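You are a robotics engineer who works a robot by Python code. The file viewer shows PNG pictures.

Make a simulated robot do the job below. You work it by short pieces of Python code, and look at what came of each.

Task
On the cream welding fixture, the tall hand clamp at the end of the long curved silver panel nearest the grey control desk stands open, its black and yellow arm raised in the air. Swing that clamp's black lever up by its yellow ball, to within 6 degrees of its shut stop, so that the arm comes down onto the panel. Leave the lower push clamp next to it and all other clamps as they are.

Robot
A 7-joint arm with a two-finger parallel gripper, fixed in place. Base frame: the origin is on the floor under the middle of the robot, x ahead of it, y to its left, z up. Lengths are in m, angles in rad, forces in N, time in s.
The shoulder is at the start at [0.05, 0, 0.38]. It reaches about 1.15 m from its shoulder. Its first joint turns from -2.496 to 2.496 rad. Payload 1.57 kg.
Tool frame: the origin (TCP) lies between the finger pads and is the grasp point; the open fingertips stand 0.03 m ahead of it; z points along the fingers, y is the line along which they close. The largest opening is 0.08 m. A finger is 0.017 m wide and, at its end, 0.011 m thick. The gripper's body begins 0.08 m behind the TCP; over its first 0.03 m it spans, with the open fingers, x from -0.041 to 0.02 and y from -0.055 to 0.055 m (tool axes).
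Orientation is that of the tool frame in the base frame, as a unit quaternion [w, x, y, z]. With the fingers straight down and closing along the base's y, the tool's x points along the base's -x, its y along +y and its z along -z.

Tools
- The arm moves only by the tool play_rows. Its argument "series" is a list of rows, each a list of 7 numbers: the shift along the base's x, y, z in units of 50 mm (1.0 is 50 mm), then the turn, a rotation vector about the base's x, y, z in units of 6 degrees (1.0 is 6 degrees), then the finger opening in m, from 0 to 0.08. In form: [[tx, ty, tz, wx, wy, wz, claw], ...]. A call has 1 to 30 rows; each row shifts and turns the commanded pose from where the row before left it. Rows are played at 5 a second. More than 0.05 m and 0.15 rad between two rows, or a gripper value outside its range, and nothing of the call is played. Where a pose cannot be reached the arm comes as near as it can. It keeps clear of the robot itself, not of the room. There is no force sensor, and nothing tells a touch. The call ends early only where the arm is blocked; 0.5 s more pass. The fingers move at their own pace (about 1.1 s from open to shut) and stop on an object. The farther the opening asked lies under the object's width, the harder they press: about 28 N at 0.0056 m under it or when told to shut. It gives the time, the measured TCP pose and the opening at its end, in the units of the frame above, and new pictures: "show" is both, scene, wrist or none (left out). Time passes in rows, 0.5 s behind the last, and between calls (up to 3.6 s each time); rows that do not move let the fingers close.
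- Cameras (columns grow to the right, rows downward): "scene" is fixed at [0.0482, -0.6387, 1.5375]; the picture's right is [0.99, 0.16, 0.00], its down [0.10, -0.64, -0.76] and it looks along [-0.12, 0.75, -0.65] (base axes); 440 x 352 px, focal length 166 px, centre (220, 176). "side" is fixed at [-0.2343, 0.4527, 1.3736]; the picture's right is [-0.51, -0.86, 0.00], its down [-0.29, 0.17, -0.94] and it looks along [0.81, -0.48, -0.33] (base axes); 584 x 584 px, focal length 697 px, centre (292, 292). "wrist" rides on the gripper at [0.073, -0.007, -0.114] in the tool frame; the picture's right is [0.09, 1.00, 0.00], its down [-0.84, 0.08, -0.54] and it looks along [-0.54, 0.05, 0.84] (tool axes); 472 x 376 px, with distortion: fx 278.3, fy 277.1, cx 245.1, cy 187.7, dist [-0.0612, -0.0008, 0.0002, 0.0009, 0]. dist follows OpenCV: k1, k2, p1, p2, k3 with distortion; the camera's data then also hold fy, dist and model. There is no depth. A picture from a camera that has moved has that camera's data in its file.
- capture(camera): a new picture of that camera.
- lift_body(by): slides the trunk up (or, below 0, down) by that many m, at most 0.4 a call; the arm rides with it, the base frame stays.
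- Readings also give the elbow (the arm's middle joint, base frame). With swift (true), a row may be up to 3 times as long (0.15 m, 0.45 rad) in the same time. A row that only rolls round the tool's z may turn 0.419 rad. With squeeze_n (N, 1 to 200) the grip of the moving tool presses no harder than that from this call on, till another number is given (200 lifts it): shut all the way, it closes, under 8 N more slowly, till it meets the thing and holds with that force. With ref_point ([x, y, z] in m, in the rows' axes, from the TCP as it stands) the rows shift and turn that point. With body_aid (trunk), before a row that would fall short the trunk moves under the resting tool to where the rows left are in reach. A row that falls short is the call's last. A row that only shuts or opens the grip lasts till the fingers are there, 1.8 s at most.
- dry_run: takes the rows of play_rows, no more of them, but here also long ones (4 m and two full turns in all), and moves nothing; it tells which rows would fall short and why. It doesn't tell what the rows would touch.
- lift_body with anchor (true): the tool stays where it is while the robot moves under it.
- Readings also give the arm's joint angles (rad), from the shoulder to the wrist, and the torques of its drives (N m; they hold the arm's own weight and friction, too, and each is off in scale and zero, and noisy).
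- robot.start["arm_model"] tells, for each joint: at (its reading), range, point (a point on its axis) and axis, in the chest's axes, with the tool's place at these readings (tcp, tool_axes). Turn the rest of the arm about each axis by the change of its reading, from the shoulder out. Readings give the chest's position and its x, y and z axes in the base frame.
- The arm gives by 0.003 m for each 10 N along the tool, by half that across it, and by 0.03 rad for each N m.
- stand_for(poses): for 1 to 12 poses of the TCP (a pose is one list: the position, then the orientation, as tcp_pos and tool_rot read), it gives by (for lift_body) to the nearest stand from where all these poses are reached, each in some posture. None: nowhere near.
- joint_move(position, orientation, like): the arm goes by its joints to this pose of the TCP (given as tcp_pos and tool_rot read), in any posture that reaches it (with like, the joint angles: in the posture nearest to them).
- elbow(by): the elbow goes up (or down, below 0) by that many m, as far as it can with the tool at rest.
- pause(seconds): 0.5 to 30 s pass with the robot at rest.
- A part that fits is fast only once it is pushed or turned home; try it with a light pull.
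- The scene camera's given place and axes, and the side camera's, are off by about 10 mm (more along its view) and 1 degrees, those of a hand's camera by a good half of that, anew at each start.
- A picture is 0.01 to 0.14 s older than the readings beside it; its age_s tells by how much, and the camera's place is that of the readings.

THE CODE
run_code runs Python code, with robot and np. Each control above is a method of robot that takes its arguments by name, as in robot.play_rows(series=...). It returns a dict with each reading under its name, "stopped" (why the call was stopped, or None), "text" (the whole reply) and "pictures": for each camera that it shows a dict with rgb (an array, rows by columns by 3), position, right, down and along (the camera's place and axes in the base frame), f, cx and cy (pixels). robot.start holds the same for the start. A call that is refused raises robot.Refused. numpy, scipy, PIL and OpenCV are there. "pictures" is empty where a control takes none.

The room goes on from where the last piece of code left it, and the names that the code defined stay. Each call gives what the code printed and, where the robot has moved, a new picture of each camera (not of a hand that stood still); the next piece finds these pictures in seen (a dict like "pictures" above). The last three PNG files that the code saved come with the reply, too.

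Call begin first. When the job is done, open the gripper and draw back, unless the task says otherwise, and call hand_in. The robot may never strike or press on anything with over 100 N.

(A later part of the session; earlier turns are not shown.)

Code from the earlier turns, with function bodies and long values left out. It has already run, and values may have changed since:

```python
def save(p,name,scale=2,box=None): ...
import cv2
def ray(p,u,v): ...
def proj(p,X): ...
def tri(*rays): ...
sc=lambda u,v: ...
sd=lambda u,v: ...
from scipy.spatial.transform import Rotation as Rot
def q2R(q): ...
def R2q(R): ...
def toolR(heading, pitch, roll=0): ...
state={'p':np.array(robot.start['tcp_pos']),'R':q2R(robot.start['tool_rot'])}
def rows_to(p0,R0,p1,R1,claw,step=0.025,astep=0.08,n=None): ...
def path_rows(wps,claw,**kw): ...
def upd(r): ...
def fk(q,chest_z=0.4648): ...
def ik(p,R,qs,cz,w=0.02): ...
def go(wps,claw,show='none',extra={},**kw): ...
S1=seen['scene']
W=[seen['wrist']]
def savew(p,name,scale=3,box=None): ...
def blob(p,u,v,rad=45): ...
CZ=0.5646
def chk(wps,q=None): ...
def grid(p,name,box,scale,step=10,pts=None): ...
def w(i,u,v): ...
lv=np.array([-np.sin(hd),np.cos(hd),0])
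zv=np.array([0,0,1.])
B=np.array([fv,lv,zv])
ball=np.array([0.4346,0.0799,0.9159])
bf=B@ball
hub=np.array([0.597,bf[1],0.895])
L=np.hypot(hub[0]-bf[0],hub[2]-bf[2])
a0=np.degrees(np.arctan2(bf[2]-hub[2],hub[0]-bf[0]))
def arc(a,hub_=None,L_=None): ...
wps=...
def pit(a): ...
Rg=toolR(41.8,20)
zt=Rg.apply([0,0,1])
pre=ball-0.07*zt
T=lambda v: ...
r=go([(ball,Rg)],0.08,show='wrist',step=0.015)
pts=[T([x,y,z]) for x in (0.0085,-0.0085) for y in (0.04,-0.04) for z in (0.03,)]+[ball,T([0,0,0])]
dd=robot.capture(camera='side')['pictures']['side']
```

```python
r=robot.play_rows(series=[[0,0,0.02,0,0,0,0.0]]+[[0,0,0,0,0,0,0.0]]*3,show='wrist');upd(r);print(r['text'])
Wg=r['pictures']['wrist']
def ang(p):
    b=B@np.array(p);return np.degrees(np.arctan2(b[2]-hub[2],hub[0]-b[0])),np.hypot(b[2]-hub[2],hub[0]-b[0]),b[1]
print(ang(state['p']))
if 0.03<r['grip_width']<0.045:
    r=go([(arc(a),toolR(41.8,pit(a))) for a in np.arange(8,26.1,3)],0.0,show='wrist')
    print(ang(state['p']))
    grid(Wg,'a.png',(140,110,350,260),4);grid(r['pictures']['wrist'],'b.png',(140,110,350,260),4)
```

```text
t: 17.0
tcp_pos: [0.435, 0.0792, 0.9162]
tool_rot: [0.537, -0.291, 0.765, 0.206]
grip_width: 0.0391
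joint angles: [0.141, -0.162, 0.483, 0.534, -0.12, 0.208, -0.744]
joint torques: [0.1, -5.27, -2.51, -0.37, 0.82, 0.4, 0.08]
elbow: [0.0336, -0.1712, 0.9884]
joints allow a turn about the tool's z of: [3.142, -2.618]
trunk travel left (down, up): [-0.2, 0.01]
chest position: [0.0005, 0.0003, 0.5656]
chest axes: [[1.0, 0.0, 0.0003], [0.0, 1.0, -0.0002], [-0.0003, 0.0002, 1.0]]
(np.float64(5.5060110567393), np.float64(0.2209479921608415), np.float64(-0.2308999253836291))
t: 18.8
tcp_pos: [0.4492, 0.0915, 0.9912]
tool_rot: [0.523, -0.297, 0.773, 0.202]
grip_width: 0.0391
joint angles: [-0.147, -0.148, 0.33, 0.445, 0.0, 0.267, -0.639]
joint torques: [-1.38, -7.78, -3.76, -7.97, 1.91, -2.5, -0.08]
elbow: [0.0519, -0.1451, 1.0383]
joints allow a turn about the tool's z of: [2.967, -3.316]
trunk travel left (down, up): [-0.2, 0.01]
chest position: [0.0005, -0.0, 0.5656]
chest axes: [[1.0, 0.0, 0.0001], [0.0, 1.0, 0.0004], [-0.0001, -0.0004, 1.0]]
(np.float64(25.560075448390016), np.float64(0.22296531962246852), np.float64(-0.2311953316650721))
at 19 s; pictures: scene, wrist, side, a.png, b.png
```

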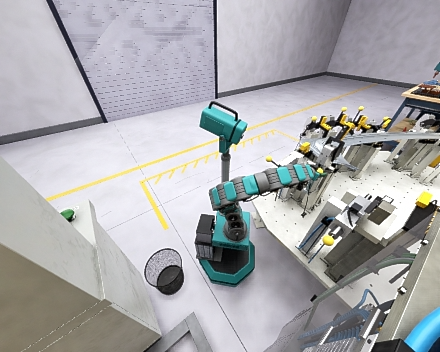

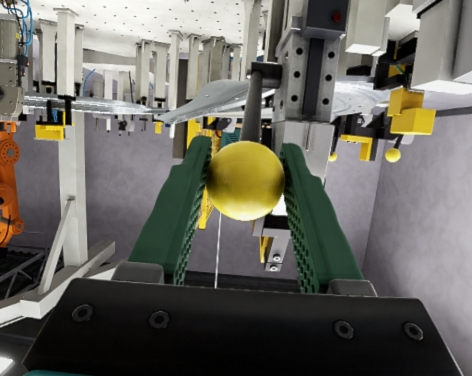

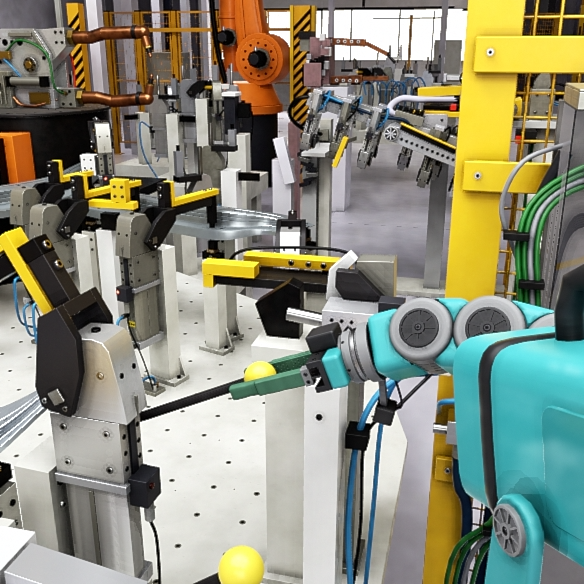

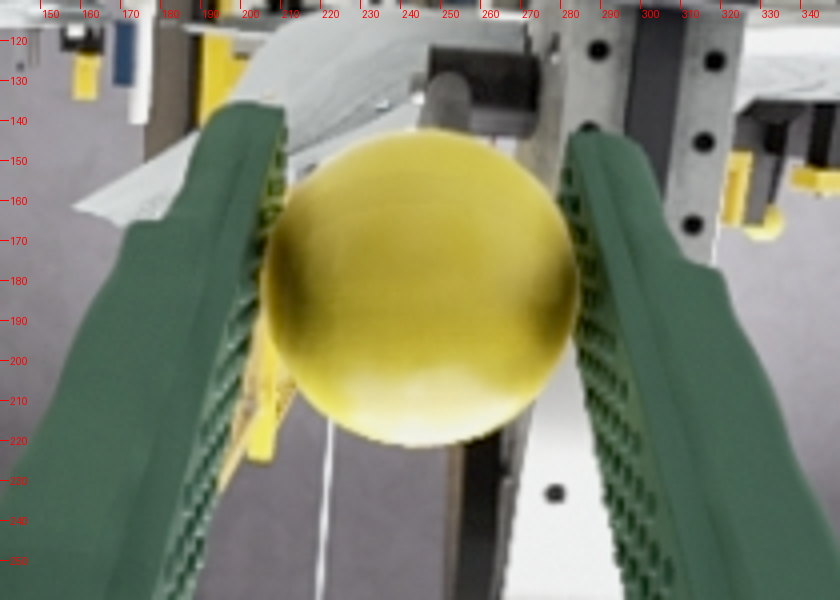

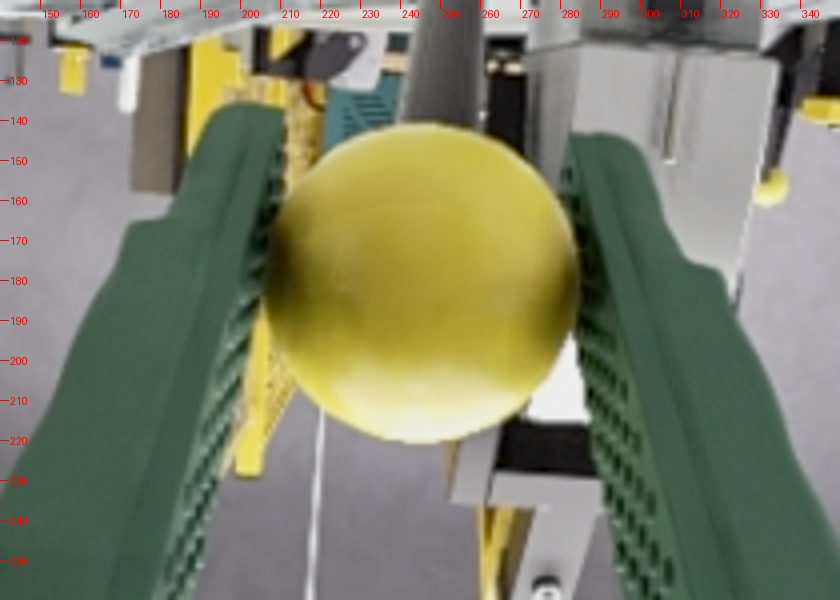

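```python
hist=[np.array([0.435,0.0792,0.9162]),state['p'].copy()]
hub=np.array([0.597,-0.2312,0.8985]);L=ang(hist[0])[1];print([ang(h) for h in hist])
a=ang(state['p'])[0]
r=go([(arc(x),toolR(41.8,pit(x))) for x in np.linspace(a,50,9)[1:]],0.0,show='wrist')
hist.append(state['p'].copy());print(ang(state['p']),L)
grid(r['pictures']['wrist'],'b.png',(140,110,350,260),4)
```

```text
[(np.float64(4.601285813892462), np.float64(0.220639672860316), np.float64(-0.2308999253836291)), (np.float64(24.743218347976633), np.float64(0.22147772744533376), np.float64(-0.2311953316650721))]
t: 20.8
tcp_pos: [0.4943, 0.1326, 1.0673]
tool_rot: [0.516, -0.299, 0.778, 0.197]
grip_width: 0.0394
joint angles: [-0.332, -0.082, 0.201, 0.333, 0.12, 0.33, -0.545]
joint torques: [-2.52, -3.15, -4.86, -1.63, 1.93, 0.17, 0.01]
elbow: [0.1023, -0.0923, 1.0874]
joints allow a turn about the tool's z of: [3.665, -3.316]
trunk travel left (down, up): [-0.2, 0.01]
chest position: [0.0007, -0.0, 0.5656]
chest axes: [[1.0, -0.0002, -0.0002], [0.0002, 1.0, 0.0003], [0.0002, -0.0003, 1.0]]
(np.float64(50.302301223501686), np.float64(0.21938454555297265), np.float64(-0.23061688248635678)) 0.220639672860316
at 21 s; pictures: scene, wrist, side, b.png
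```

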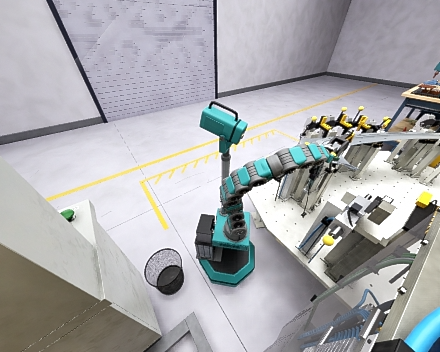

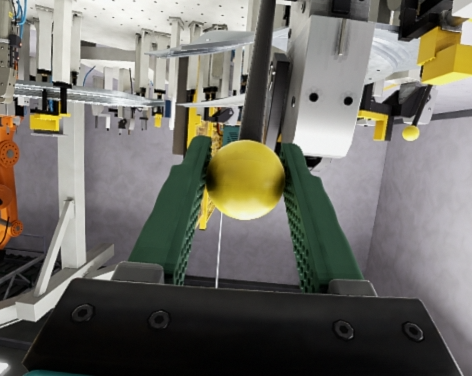

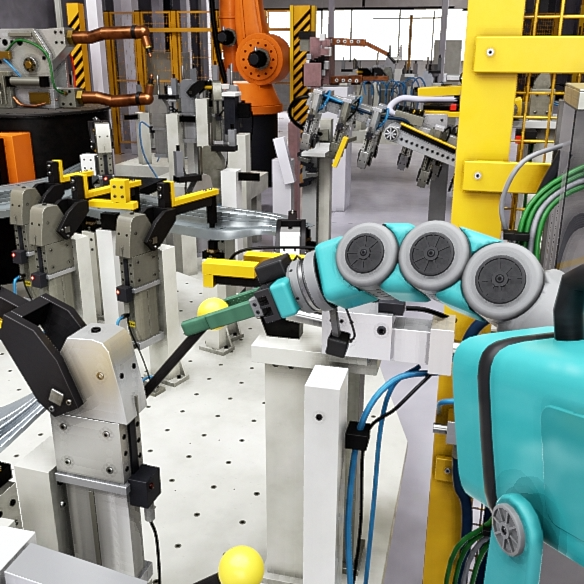

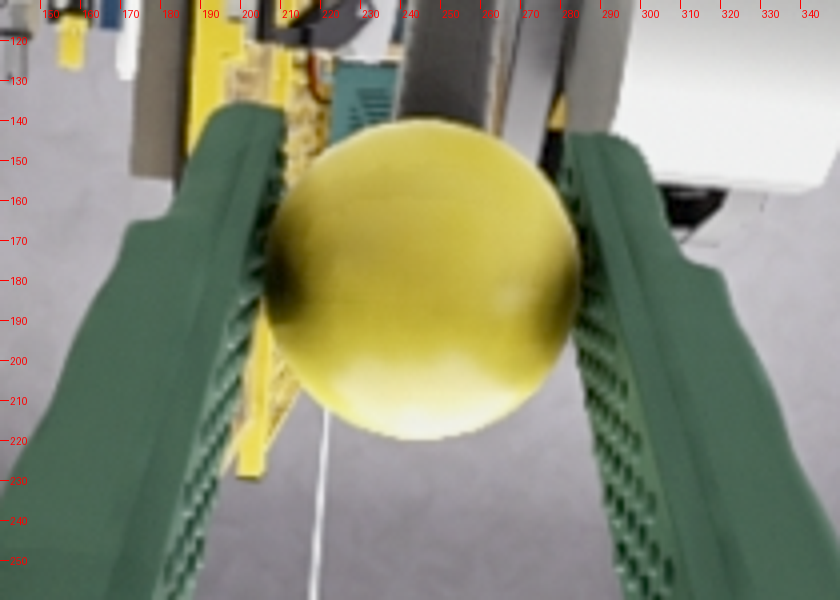

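```python
hub=np.array([0.597,-0.2308,0.8965]);L=0.2206;print([np.round(ang(h),4) for h in hist])
def swing(to,step=3.0):
    a=ang(state['p'])[0];n=max(1,int(np.ceil(abs(to-a)/step)))
    r=go([(arc(x),toolR(41.8,pit(x))) for x in np.linspace(a,to,n+1)[1:]],0.0,show='wrist')
    hist.append(state['p'].copy());print('angle,r,l',np.round(ang(state['p']),4),'asked',to,L)
    grid(r['pictures']['wrist'],'b.png',(140,110,350,260),4)
    dd=robot.capture(camera='side')['pictures']['side'];grid(dd,'c.png',(0,230,260,460),4)
    return r,dd
r,d75=swing(75)
```

```text
[array([ 5.1186,  0.2208, -0.2309]), array([25.2113,  0.2223, -0.2312]), array([50.6336,  0.2209, -0.2306])]
t: 23.1
tcp_pos: [0.5578, 0.1889, 1.1108]
tool_rot: [0.502, -0.3, 0.788, 0.191]
grip_width: 0.0394
joint angles: [-0.407, 0.016, 0.129, 0.211, 0.195, 0.398, -0.452]
joint torques: [-2.19, -4.7, -6.09, 3.83, 1.52, 3.31, 0.05]
elbow: [0.1827, -0.0262, 1.1033]
joints allow a turn about the tool's z of: [3.665, -2.793]
trunk travel left (down, up): [-0.2, 0.01]
chest position: [0.001, -0.0001, 0.5651]
chest axes: [[1.0, 0.0, -0.0009], [0.0, 1.0, -0.0003], [0.0009, 0.0003, 1.0]]
angle,r,l [75.5392  0.2213 -0.231 ] asked 75 0.2206
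at 23 s; pictures: scene, wrist, side, b.png, c.png
```

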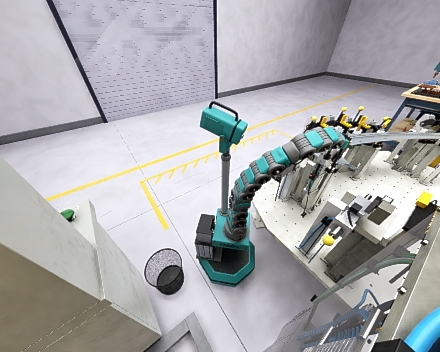

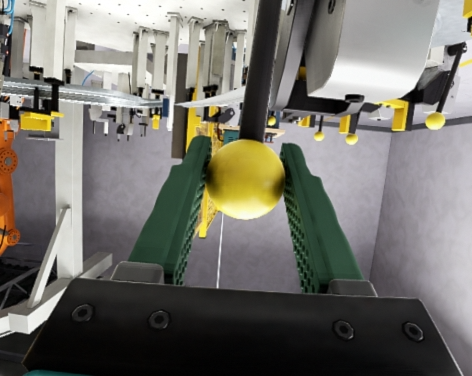

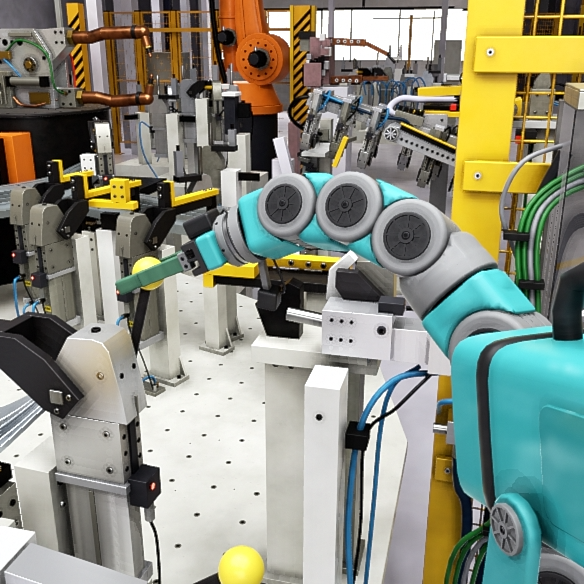

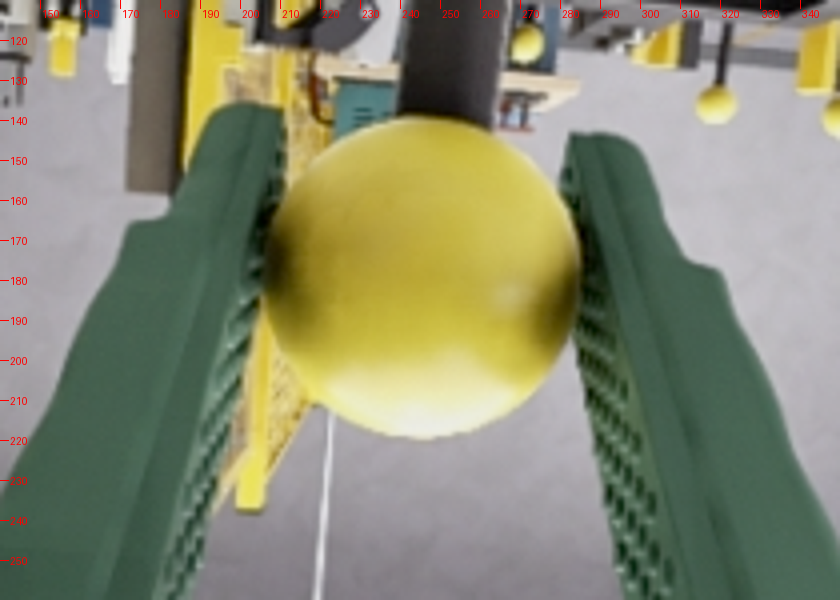

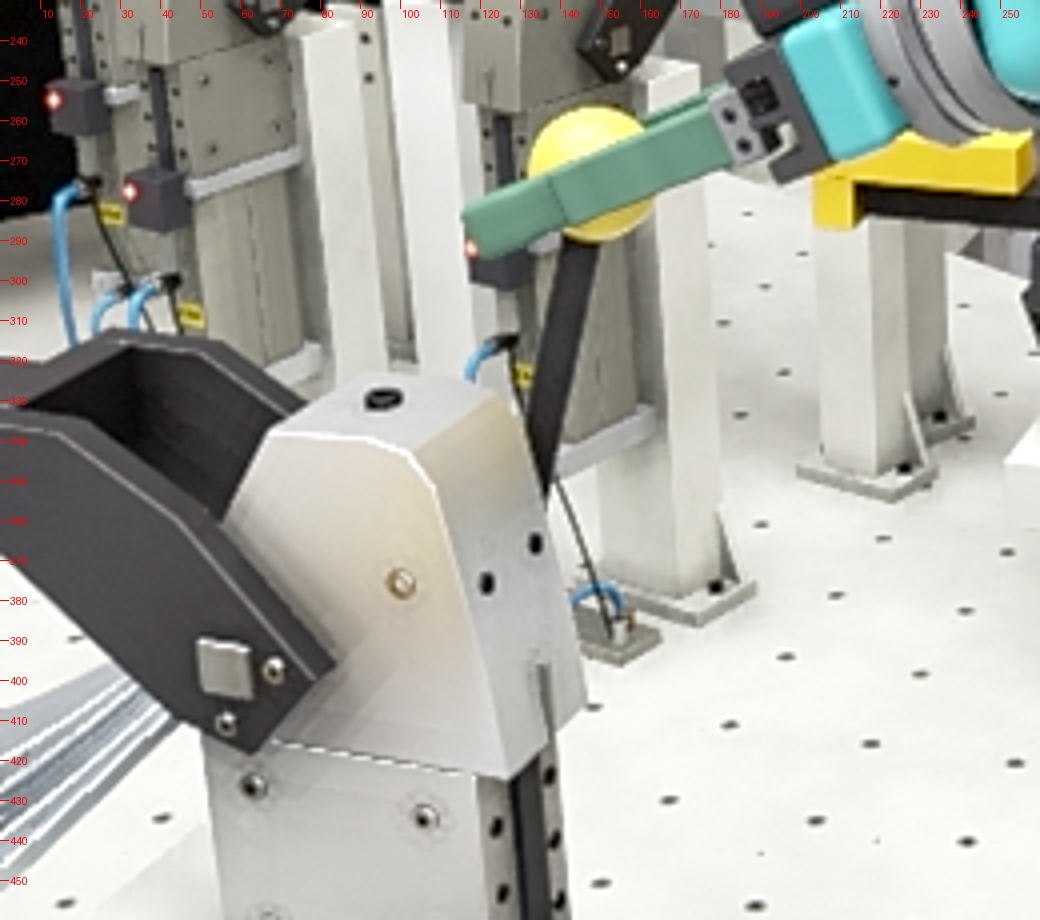

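```python
L=0.2215
def jac(q):
    J=np.zeros((3,7));p0=fk(q,CZ)[0]
    for i in range(7):
        d=np.zeros(7);d[i]=1e-5;J[:,i]=(fk(q+d,CZ)[0]-p0)/1e-5
    return J
def step(to,pics=False):
    a=ang(state['p'])[0];n=max(1,int(np.ceil(abs(to-a)/2)))
    rows=path_rows([(arc(x),toolR(41.8,pit(x))) for x in np.linspace(a,to,n+1)[1:]],0.0)
    r=robot.play_rows(series=rows,show='wrist');upd(r);hist.append(state['p'].copy())
    g=ang(state['p']);b=blob(r['pictures']['wrist'],245,180,46)
    print('asked',to,'got',np.round(g,4),'tq',r['joint torques'],'w',r['grip_width'],'ball px',np.round(b,1),r['stopped'])
    return r,to-g[0]
for to in (80,84,88):
    r,lag=step(to)
    if lag>1.2 or r['stopped']:break
print(B@jac(np.array(r['joint angles'])))
dd=robot.capture(camera='side')['pictures']['side'];grid(dd,'c.png',(0,230,260,460),4)
```

```text
asked 80 got [77.7297  0.2229 -0.2316] tq [-4.02, 5.13, -9.29, -10.83, 2.94, -9.95, 0.05] w 0.0397 ball px [244.4 176.7  42.7] None
[[-0.1988  1.367  -0.2255  0.4904  0.053  -0.2208  0.    ]
 [-0.5141 -0.4523 -0.667   0.3059  0.2593  0.3469  0.    ]
 [ 0.     -1.642  -0.0457 -1.8618  0.1081 -0.7242  0.    ]]
at 24 s; pictures: scene, wrist, side, c.png
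```

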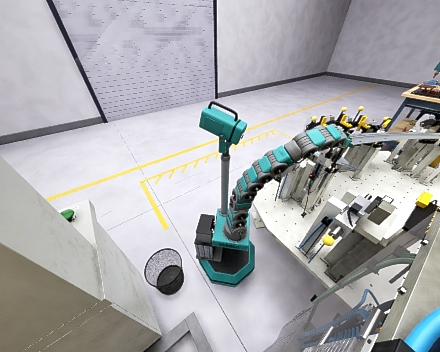

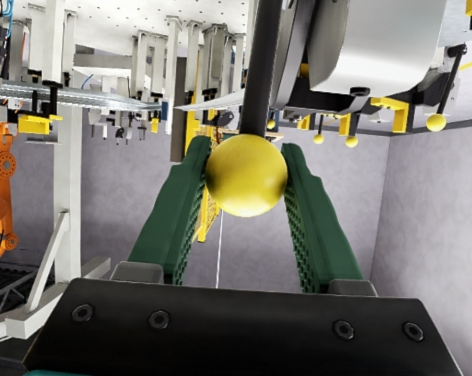

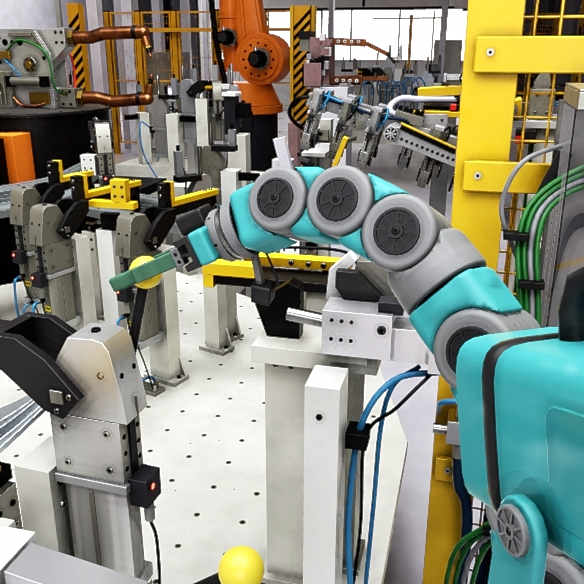

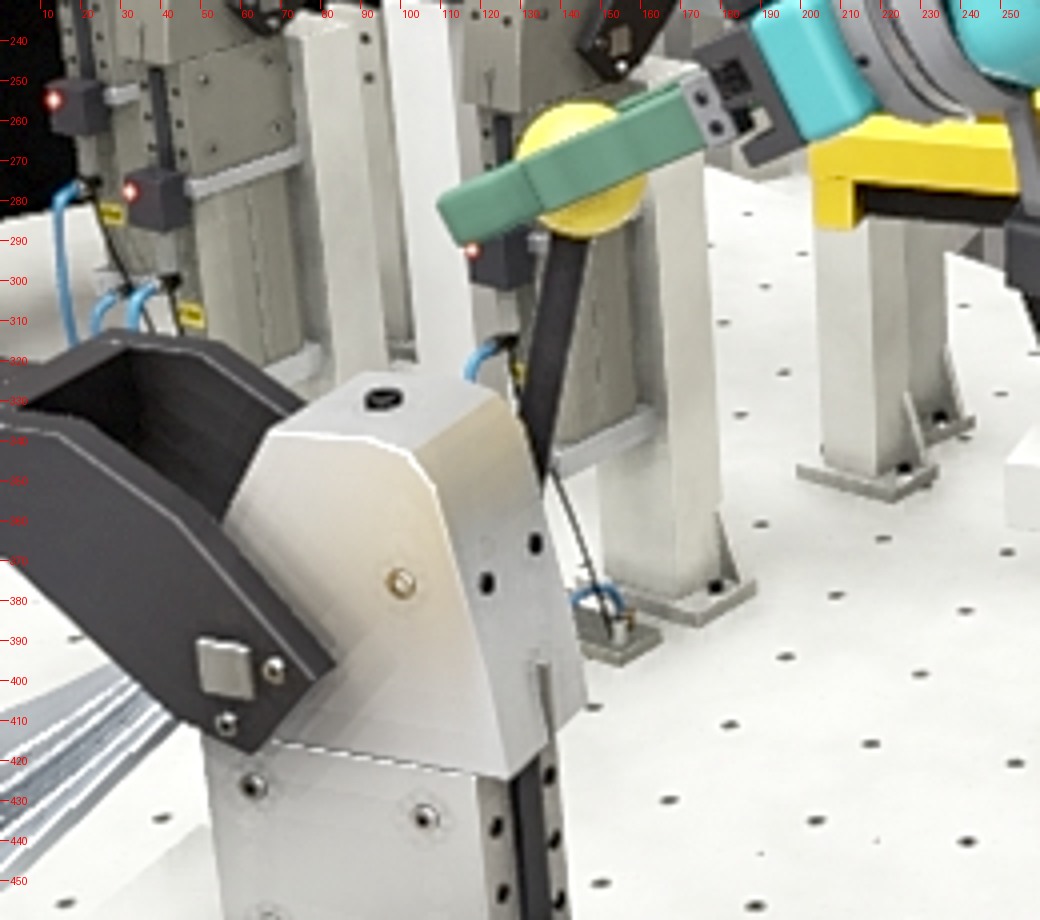

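```python
W77=r['pictures']['wrist'];d77=dd
grid(W77,'a.png',(290,20,472,160),6)
grid(W[4],'b.png',(330,90,440,200),8)
grid(seen['scene'],'c.png',(290,95,400,185),10)
```

```text
at 24 s; pictures: a.png, b.png, c.png
```

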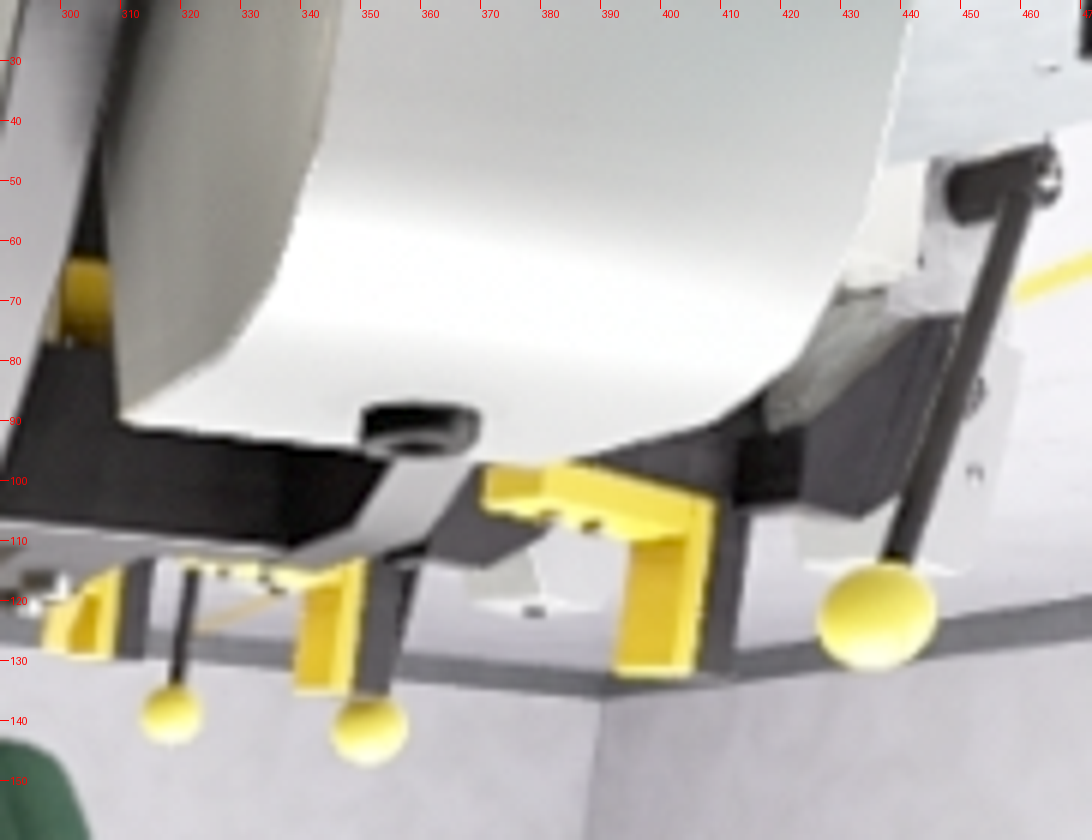

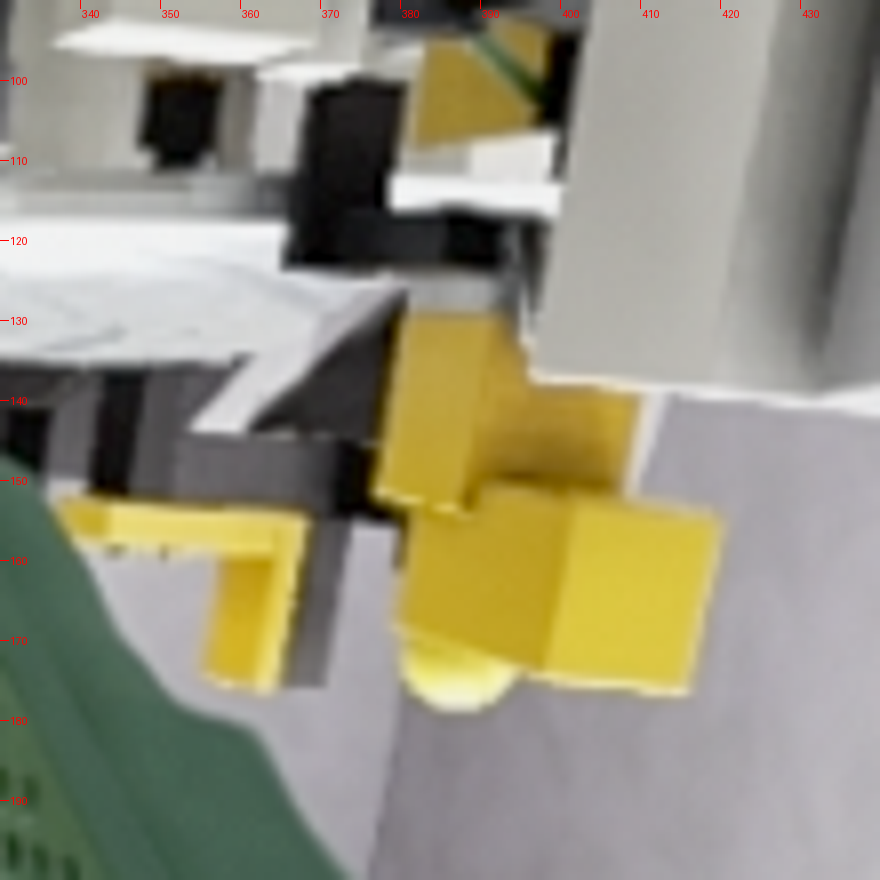

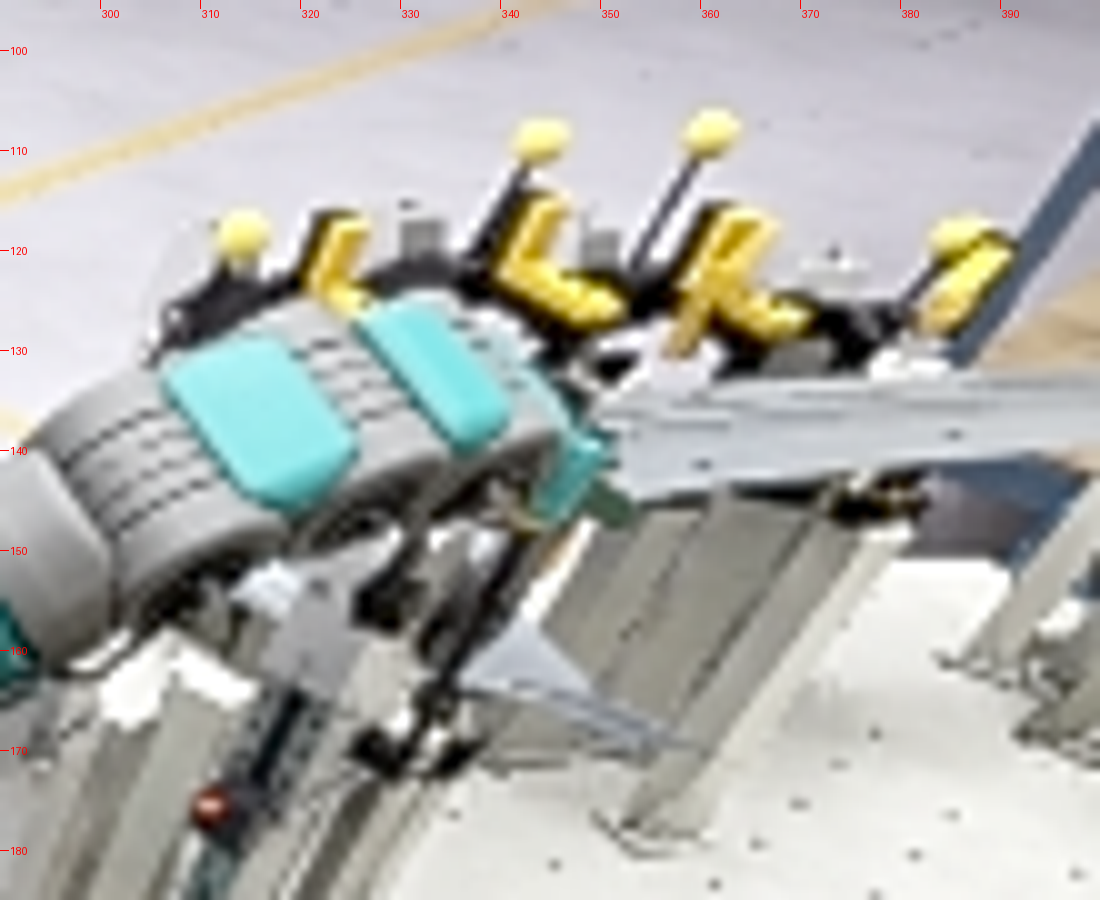

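```python
Xb,e=tri(ray(W77,436.3,122.3),ray(W[1],378.5,191),ray(W[0],371,193),ray(S1,314.2,118.4));print('ball',Xb,e)
Xh,e=tri(ray(W77,460,49.5),ray(W[0],388,145),ray(S1,303.5,134.3));print('hub',Xh,e)
d=Xb-Xh;print(d,np.linalg.norm(d),'lean',np.degrees(np.arccos(d[2]/np.linalg.norm(d))),'toward',np.degrees(np.arctan2(d[1],d[0])))
Xy,e=tri(ray(W77,399,132),ray(W[4],360,176),ray(S1,324.5,117));print('yellow top',Xy,e)
Xt,e=tri(ray(W77,375,101),ray(W[4],340,154),ray(S1,330.5,128.5));print('yellow tip',Xt,e)
print('arm heading',np.degrees(np.arctan2(*(Xt-Xy)[[1,0]])))
for nm,a,b,c in (('b2',(351.7,141.8),(278.6,172),(344.2,108.8)),('b3',(318.5,139),(250.7,169.7),(361.2,108.2))):
    print(nm,tri(ray(W77,*a),ray(W[2],*b),ray(S1,*c)))
print('rod3',tri(ray(W77,321.7,115),ray(S1,355.5,118.5)))
vert=[Xb-[0,0,t] for t in np.linspace(0,0.22,8)]
grid(W77,'a.png',(290,20,472,160),6,pts=vert+[Xh])
grid(S1,'b.png',(290,95,400,185),10,pts=vert+[Xh])
```

```text
ball [0.6253 0.8706 0.9834] [0.0003463380212813285, 0.001587879122963322, 0.001939389166523503, 0.0029227580124353515]
hub [0.6003 0.9158 0.8075] [0.006185052575814135, 0.006387020582865983, 0.005185077045668344]
[ 0.025  -0.0452  0.1759] 0.1833219727465981 lean 16.372590431587323 toward -61.068986608916475
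yellow top [0.6934 0.8343 1.0123] [0.0023968458708168504, 0.0017619207338175791, 0.0038181659339059765]
yellow tip [0.7356 0.7603 0.9493] [0.0014886313847898899, 0.0004453807603444058, 0.0019165410994409938]
arm heading -60.306150180525606
b2 (array([0.9093, 1.0366, 1.0221]), [0.0010826466923369816, 0.003323932448040141, 0.0023966216321405723])
b3 (array([1.0936, 1.1214, 1.009 ]), [0.0013004857919135483, 0.0035137839151085006, 0.0022969624774378723])
rod3 (array([1.103 , 1.1371, 0.9072]), [0.0011983935526138979, 0.0011983935526142964])
at 24 s; pictures: a.png, b.png
```

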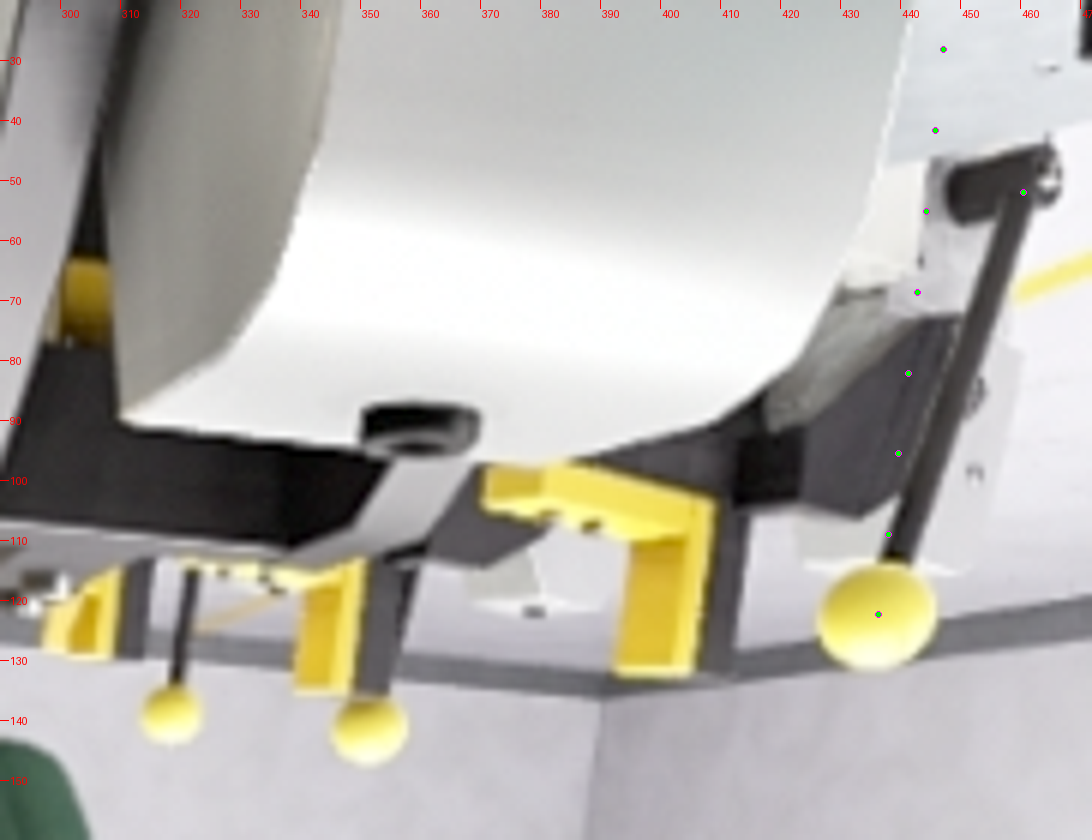

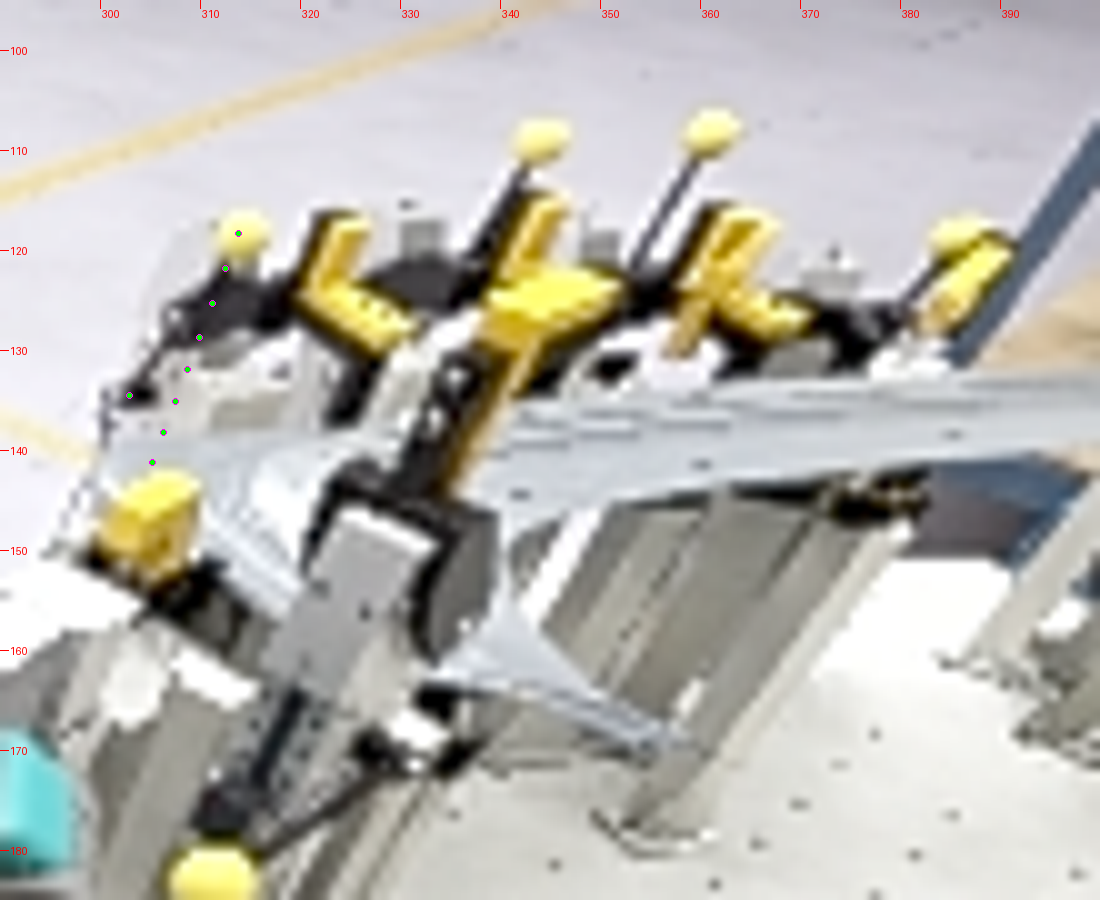

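```python
def ball3(p,u=245,v=180,rad=52,R=0.02):
    rgb=p['rgb'].astype(float)
    m=((rgb[...,0]-rgb[...,2]>22)&(rgb[...,0]>=rgb[...,1]-4)).astype(np.uint8)
    yy,xx=np.mgrid[:m.shape[0],:m.shape[1]]; m[(xx-u)**2+(yy-v)**2>rad**2]=0
    m=cv2.morphologyEx(m,cv2.MORPH_OPEN,np.ones((5,5),np.uint8))
    n,l,st,c=cv2.connectedComponentsWithStats(m);i=1+np.argmax(st[1:,4])
    cnt=cv2.findContours((l==i).astype(np.uint8),cv2.RETR_EXTERNAL,cv2.CHAIN_APPROX_NONE)[0][0][:,0]+0.5
    best=None;rng=np.random.default_rng(0)
    for _ in range(400):
        s=cnt[rng.choice(len(cnt),3,replace=False)]
        try: c=np.linalg.solve(np.c_[2*s,np.ones(3)],(s**2).sum(1))
        except: continue
        rr=np.sqrt(c[2]+c[0]**2+c[1]**2);inl=abs(np.hypot(*(cnt-c[:2]).T)-rr)<0.8
        if best is None or inl.sum()>best.sum():best=inl
    s=cnt[best];c=np.linalg.lstsq(np.c_[2*s,np.ones(len(s))],(s**2).sum(1),rcond=None)[0]
    rr=np.sqrt(c[2]+c[0]**2+c[1]**2)+0.5
    o,d=ray(p,c[0],c[1]);return o+d*R/np.sin(np.arctan(rr/278)),(c[0],c[1],rr)
for nm,p in (('grasp',Wg),('77',W77)):
    X,c=ball3(p);print(nm,np.round(ang(X),4),np.round(c,1))
def cheek_angle(d,ref):
    # rotation of the near cheek about its shaft, by image match in the cheek's plane
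    C=tri(ray(ref,56,397),(B.T@np.array([0.63,-0.125,0.97]),zv))[0]
    o,dr=ray(ref,56,397);C=o+dr*((-0.120-o@lv)/(dr@lv))
    us,vs=np.meshgrid(np.arange(2,80,1.),np.arange(330,415,1.))
    mask=np.zeros((584,584),np.uint8);cv2.fillPoly(mask,[np.array([[2,332],[20,334],[46,358],[54,372],[78,398],[62,414],[2,368]])],1)
    mask=cv2.dilate(mask,np.ones((7,7),np.uint8));vs,us=np.nonzero(mask)
    dirs=np.outer((us+.5-292)/ref['f'],ref['right'])+np.outer((vs+.5-292)/ref['f'],ref['down'])+ref['along']
    X=o+dirs*((-0.120-o@lv)/(dirs@lv))[:,None]
    g0=ref['rgb'].mean(2)[vs,us];g=d['rgb'].mean(2).astype(np.float32);out=[]
    A=np.arange(-30,5,0.1)
    for a in A:
        Y=Rot.from_rotvec(lv*np.radians(a)).apply(X-C)+C-o
        u=292+ref['f']*(Y@ref['right'])/(Y@ref['along'])-.5;v=292+ref['f']*(Y@ref['down'])/(Y@ref['along'])-.5
        gi=cv2.remap(g,u[None].astype(np.float32),v[None].astype(np.float32),cv2.INTER_LINEAR,borderMode=cv2.BORDER_REPLICATE)[0]
        out.append(np.abs(gi-g0).mean())
    return round(float(A[np.argmin(out)]),2),round(min(out),1)
print('75 vs 77',cheek_angle(d75,d77))
L=0.2218
log=[]
def probe(to):
    r,lag=step(to);X,c=ball3(r['pictures']['wrist']);dd=robot.capture(camera='side')['pictures']['side']
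    led=dd['rgb'][483:490,148:156].reshape(-1,3).max(0)
    print('   lever',np.round(ang(X),4),np.round(c,1),'arm',cheek_angle(dd,d77),'led',led);log.append((to,ang(X)[0],dd,r['pictures']['wrist']))
for to in (75.5,73.5,70.5,67.5): probe(to)
```

```text
grasp [ 4.7546  0.2181 -0.2309] [245.3 182.1  40.8]
77 [76.7775  0.2177 -0.2307] [246.3 175.3  42.2]
75 vs 77 (-0.2, np.float64(2.2))
asked 75.5 got [77.5824  0.2229 -0.2316] tq [-2.19, 3.08, -7.16, 9.52, 1.26, 6.57, 0.01] w 0.0396 ball px [244.4 176.4  42.6] None
   lever [76.8451  0.2165 -0.2315] [246.3 175.3  42.3] arm (0.0, np.float64(1.3)) led [255 207 186]
asked 73.5 got [73.7224  0.2224 -0.2311] tq [-3.55, 1.52, -7.59, 17.67, 1.69, 12.47, 0.03] w 0.0396 ball px [244.2 177.1  42.4] None
   lever [72.9649  0.2168 -0.2313] [246.2 176.4  42. ] arm (-1.1, np.float64(2.5)) led [78 66 63]
asked 70.5 got [70.7553  0.2217 -0.2305] tq [-3.65, 2.92, -7.63, 20.98, 1.66, 13.92, 0.18] w 0.0395 ball px [244.3 177.5  42.6] None
   lever [69.9956  0.2171 -0.2315] [246.1 176.9  42.1] arm (-2.8, np.float64(3.6)) led [79 67 64]
asked 67.5 got [67.5935  0.2217 -0.2308] tq [-3.35, -3.84, -6.39, 16.54, 1.97, 11.47, 0.17] w 0.0395 ball px [244.1 177.5  42.3] None
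   lever [66.7176  0.2171 -0.2318] [245.7 177.   42.3] arm (-4.7, np.float64(4.4)) led [82 69 66]
at 27 s; pictures: scene, wrist, side
```

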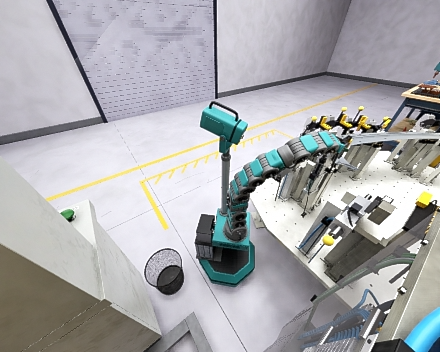

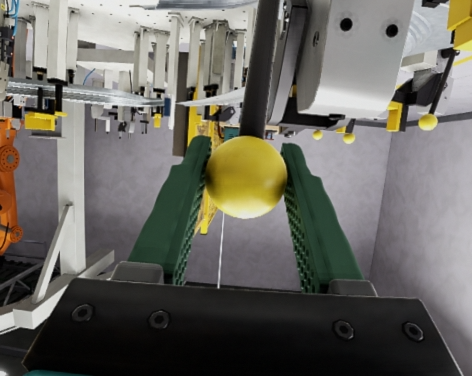

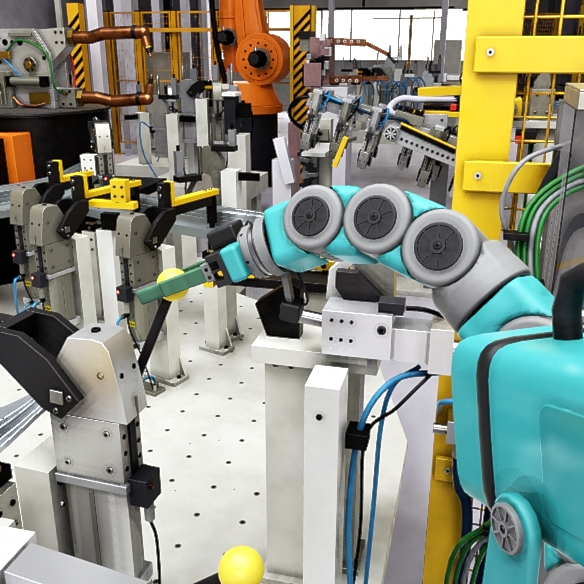

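```python
g0=np.array([0,-8.0,-4.5,-4.5,0.9,-0.55,0.0])
def force(r):
    J=B@jac(np.array(r['joint angles']));t=np.array(r['joint torques'])-g0
    wt=np.array([1,.4,.6,.7,1,1,0])
    Fv=np.linalg.lstsq(J.T*wt[:,None],t*wt,rcond=None)[0];a=np.radians(ang(r['tcp_pos'])[0])
    return np.round([Fv[0]*np.sin(a)+Fv[2]*np.cos(a),-Fv[0]*np.cos(a)+Fv[2]*np.sin(a),Fv[1]],1)
def inc(a1,a2,extra=np.zeros(3),claw=0.0):
    n=max(1,int(np.ceil(abs(a2-a1)/1.5)))
    dp=arc(a2)-arc(a1)+extra
    r=robot.play_rows(series=[list(map(float,np.r_[dp/n/0.05,0,0,0,claw]))]*n,show='wrist');upd(r)
    X,c=ball3(r['pictures']['wrist']);dd=robot.capture(camera='side')['pictures']['side']
    led=dd['rgb'][483:490,148:156].reshape(-1,3).max(0)
    print('cmd',a2,'tcp',np.round(ang(state['p']),4),'lever',round(ang(X)[0],2),'F(t,r,l)',force(r),'arm',cheek_angle(dd,d77)[0],'led',led[0],np.round(c,1),r['stopped'])
    log.append((a2,ang(X)[0],dd,r['pictures']['wrist']));return force(r)
print(force(state['r']))
ac=67.3
rad=B.T@np.array([-np.cos(np.radians(ac)),0,np.sin(np.radians(ac))])
inc(ac,ac+1,0.0015*rad-0.001*lv);ac+=1
for to in (70.5,72.5,74,75.5,77,78,79,80):
    Fv=inc(ac,to);ac=to
    if Fv[0]>20:break
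```

```text
[-9.3 -7.4  9.1]
cmd 68.3 tcp [67.5598  0.2218 -0.2308] lever 66.63 F(t,r,l) [ 3.7 -0.1  5.4] arm -4.8 led 77 [246.  177.   42.1] None
cmd 70.5 tcp [69.5422  0.2215 -0.2314] lever 68.55 F(t,r,l) [ 3.5 -4.   5.7] arm -3.5 led 80 [246.2 177.2  42.1] None
cmd 72.5 tcp [71.6943  0.2218 -0.2304] lever 70.78 F(t,r,l) [ 4.5 -4.5  4.8] arm -2.2 led 78 [246.  177.2  42.2] None
cmd 74 tcp [73.0107  0.221  -0.2327] lever 72.42 F(t,r,l) [ 4.  -3.   6.2] arm -1.6 led 78 [246.1 177.3  42.2] None
cmd 75.5 tcp [74.8093  0.2217 -0.2308] lever 73.79 F(t,r,l) [ 3.6 -2.5  5.1] arm -0.9 led 77 [246.2 177.3  42. ] None
cmd 77 tcp [76.3908  0.2215 -0.2327] lever 75.5 F(t,r,l) [-0.7 -6.3  6.8] arm -0.3 led 255 [245.9 177.2  42.2] None
cmd 78 tcp [77.2337  0.2222 -0.2323] lever 76.36 F(t,r,l) [ 2.9 -6.2  5.4] arm -0.1 led 255 [245.8 177.4  42.3] None
cmd 79 tcp [77.4058  0.2222 -0.2324] lever 76.49 F(t,r,l) [13.8  0.   2.6] arm 0.0 led 255 [245.9 177.4  42.3] None
cmd 80 tcp [77.4462  0.2219 -0.2314] lever 76.73 F(t,r,l) [19.4  1.1  3.3] arm 0.0 led 255 [246.  177.3  42.2] None
at 33 s; pictures: scene, wrist, side
```

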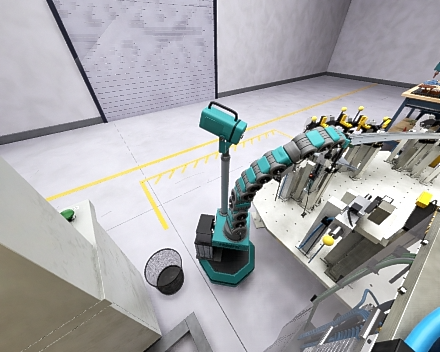

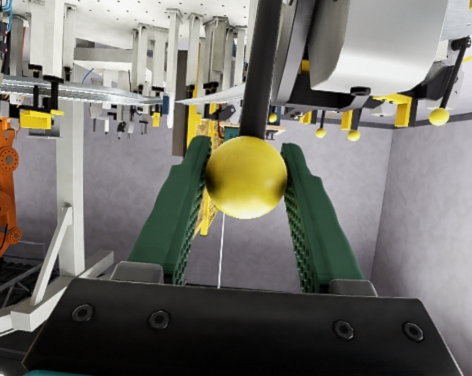

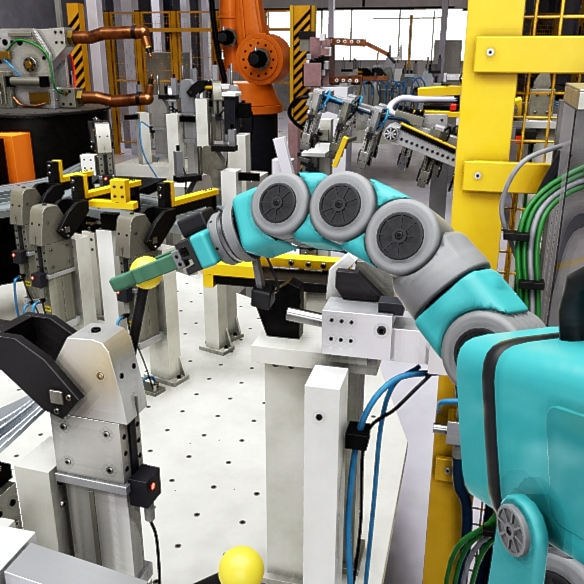

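```python
inc(80,78.3);ac=78.3
r=robot.play_rows(series=[[0,0,0,0,0,0,0.065]]*4);upd(r);print(r['text'])
dd=robot.capture(camera='side')['pictures']['side'];grid(dd,'c.png',(0,230,260,460),4)
print(cheek_angle(dd,d77))
```

```text
cmd 78.3 tcp [77.4106  0.2219 -0.2314] lever 76.65 F(t,r,l) [ 3.9 -4.1  4.2] arm 0.0 led 255 [246.1 177.4  42.2] None
t: 35.5
tcp_pos: [0.563, 0.196, 1.1121]
tool_rot: [0.503, -0.298, 0.787, 0.195]
grip_width: 0.0648
joint angles: [-0.412, 0.023, 0.126, 0.208, 0.202, 0.396, -0.442]
joint torques: [0.49, -8.08, -3.01, -4.87, 0.74, -0.82, 0.12]
elbow: [0.1859, -0.0202, 1.1075]
joints allow a turn about the tool's z of: [3.665, -2.793]
trunk travel left (down, up): [-0.2, 0.01]
chest position: [-0.0001, 0.0004, 0.564]
chest axes: [[1.0, 0.0, -0.0006], [0.0, 1.0, -0.0011], [0.0006, 0.0011, 1.0]]
(0.0, np.float64(4.3))
at 35 s; pictures: scene, wrist, side, c.png
```

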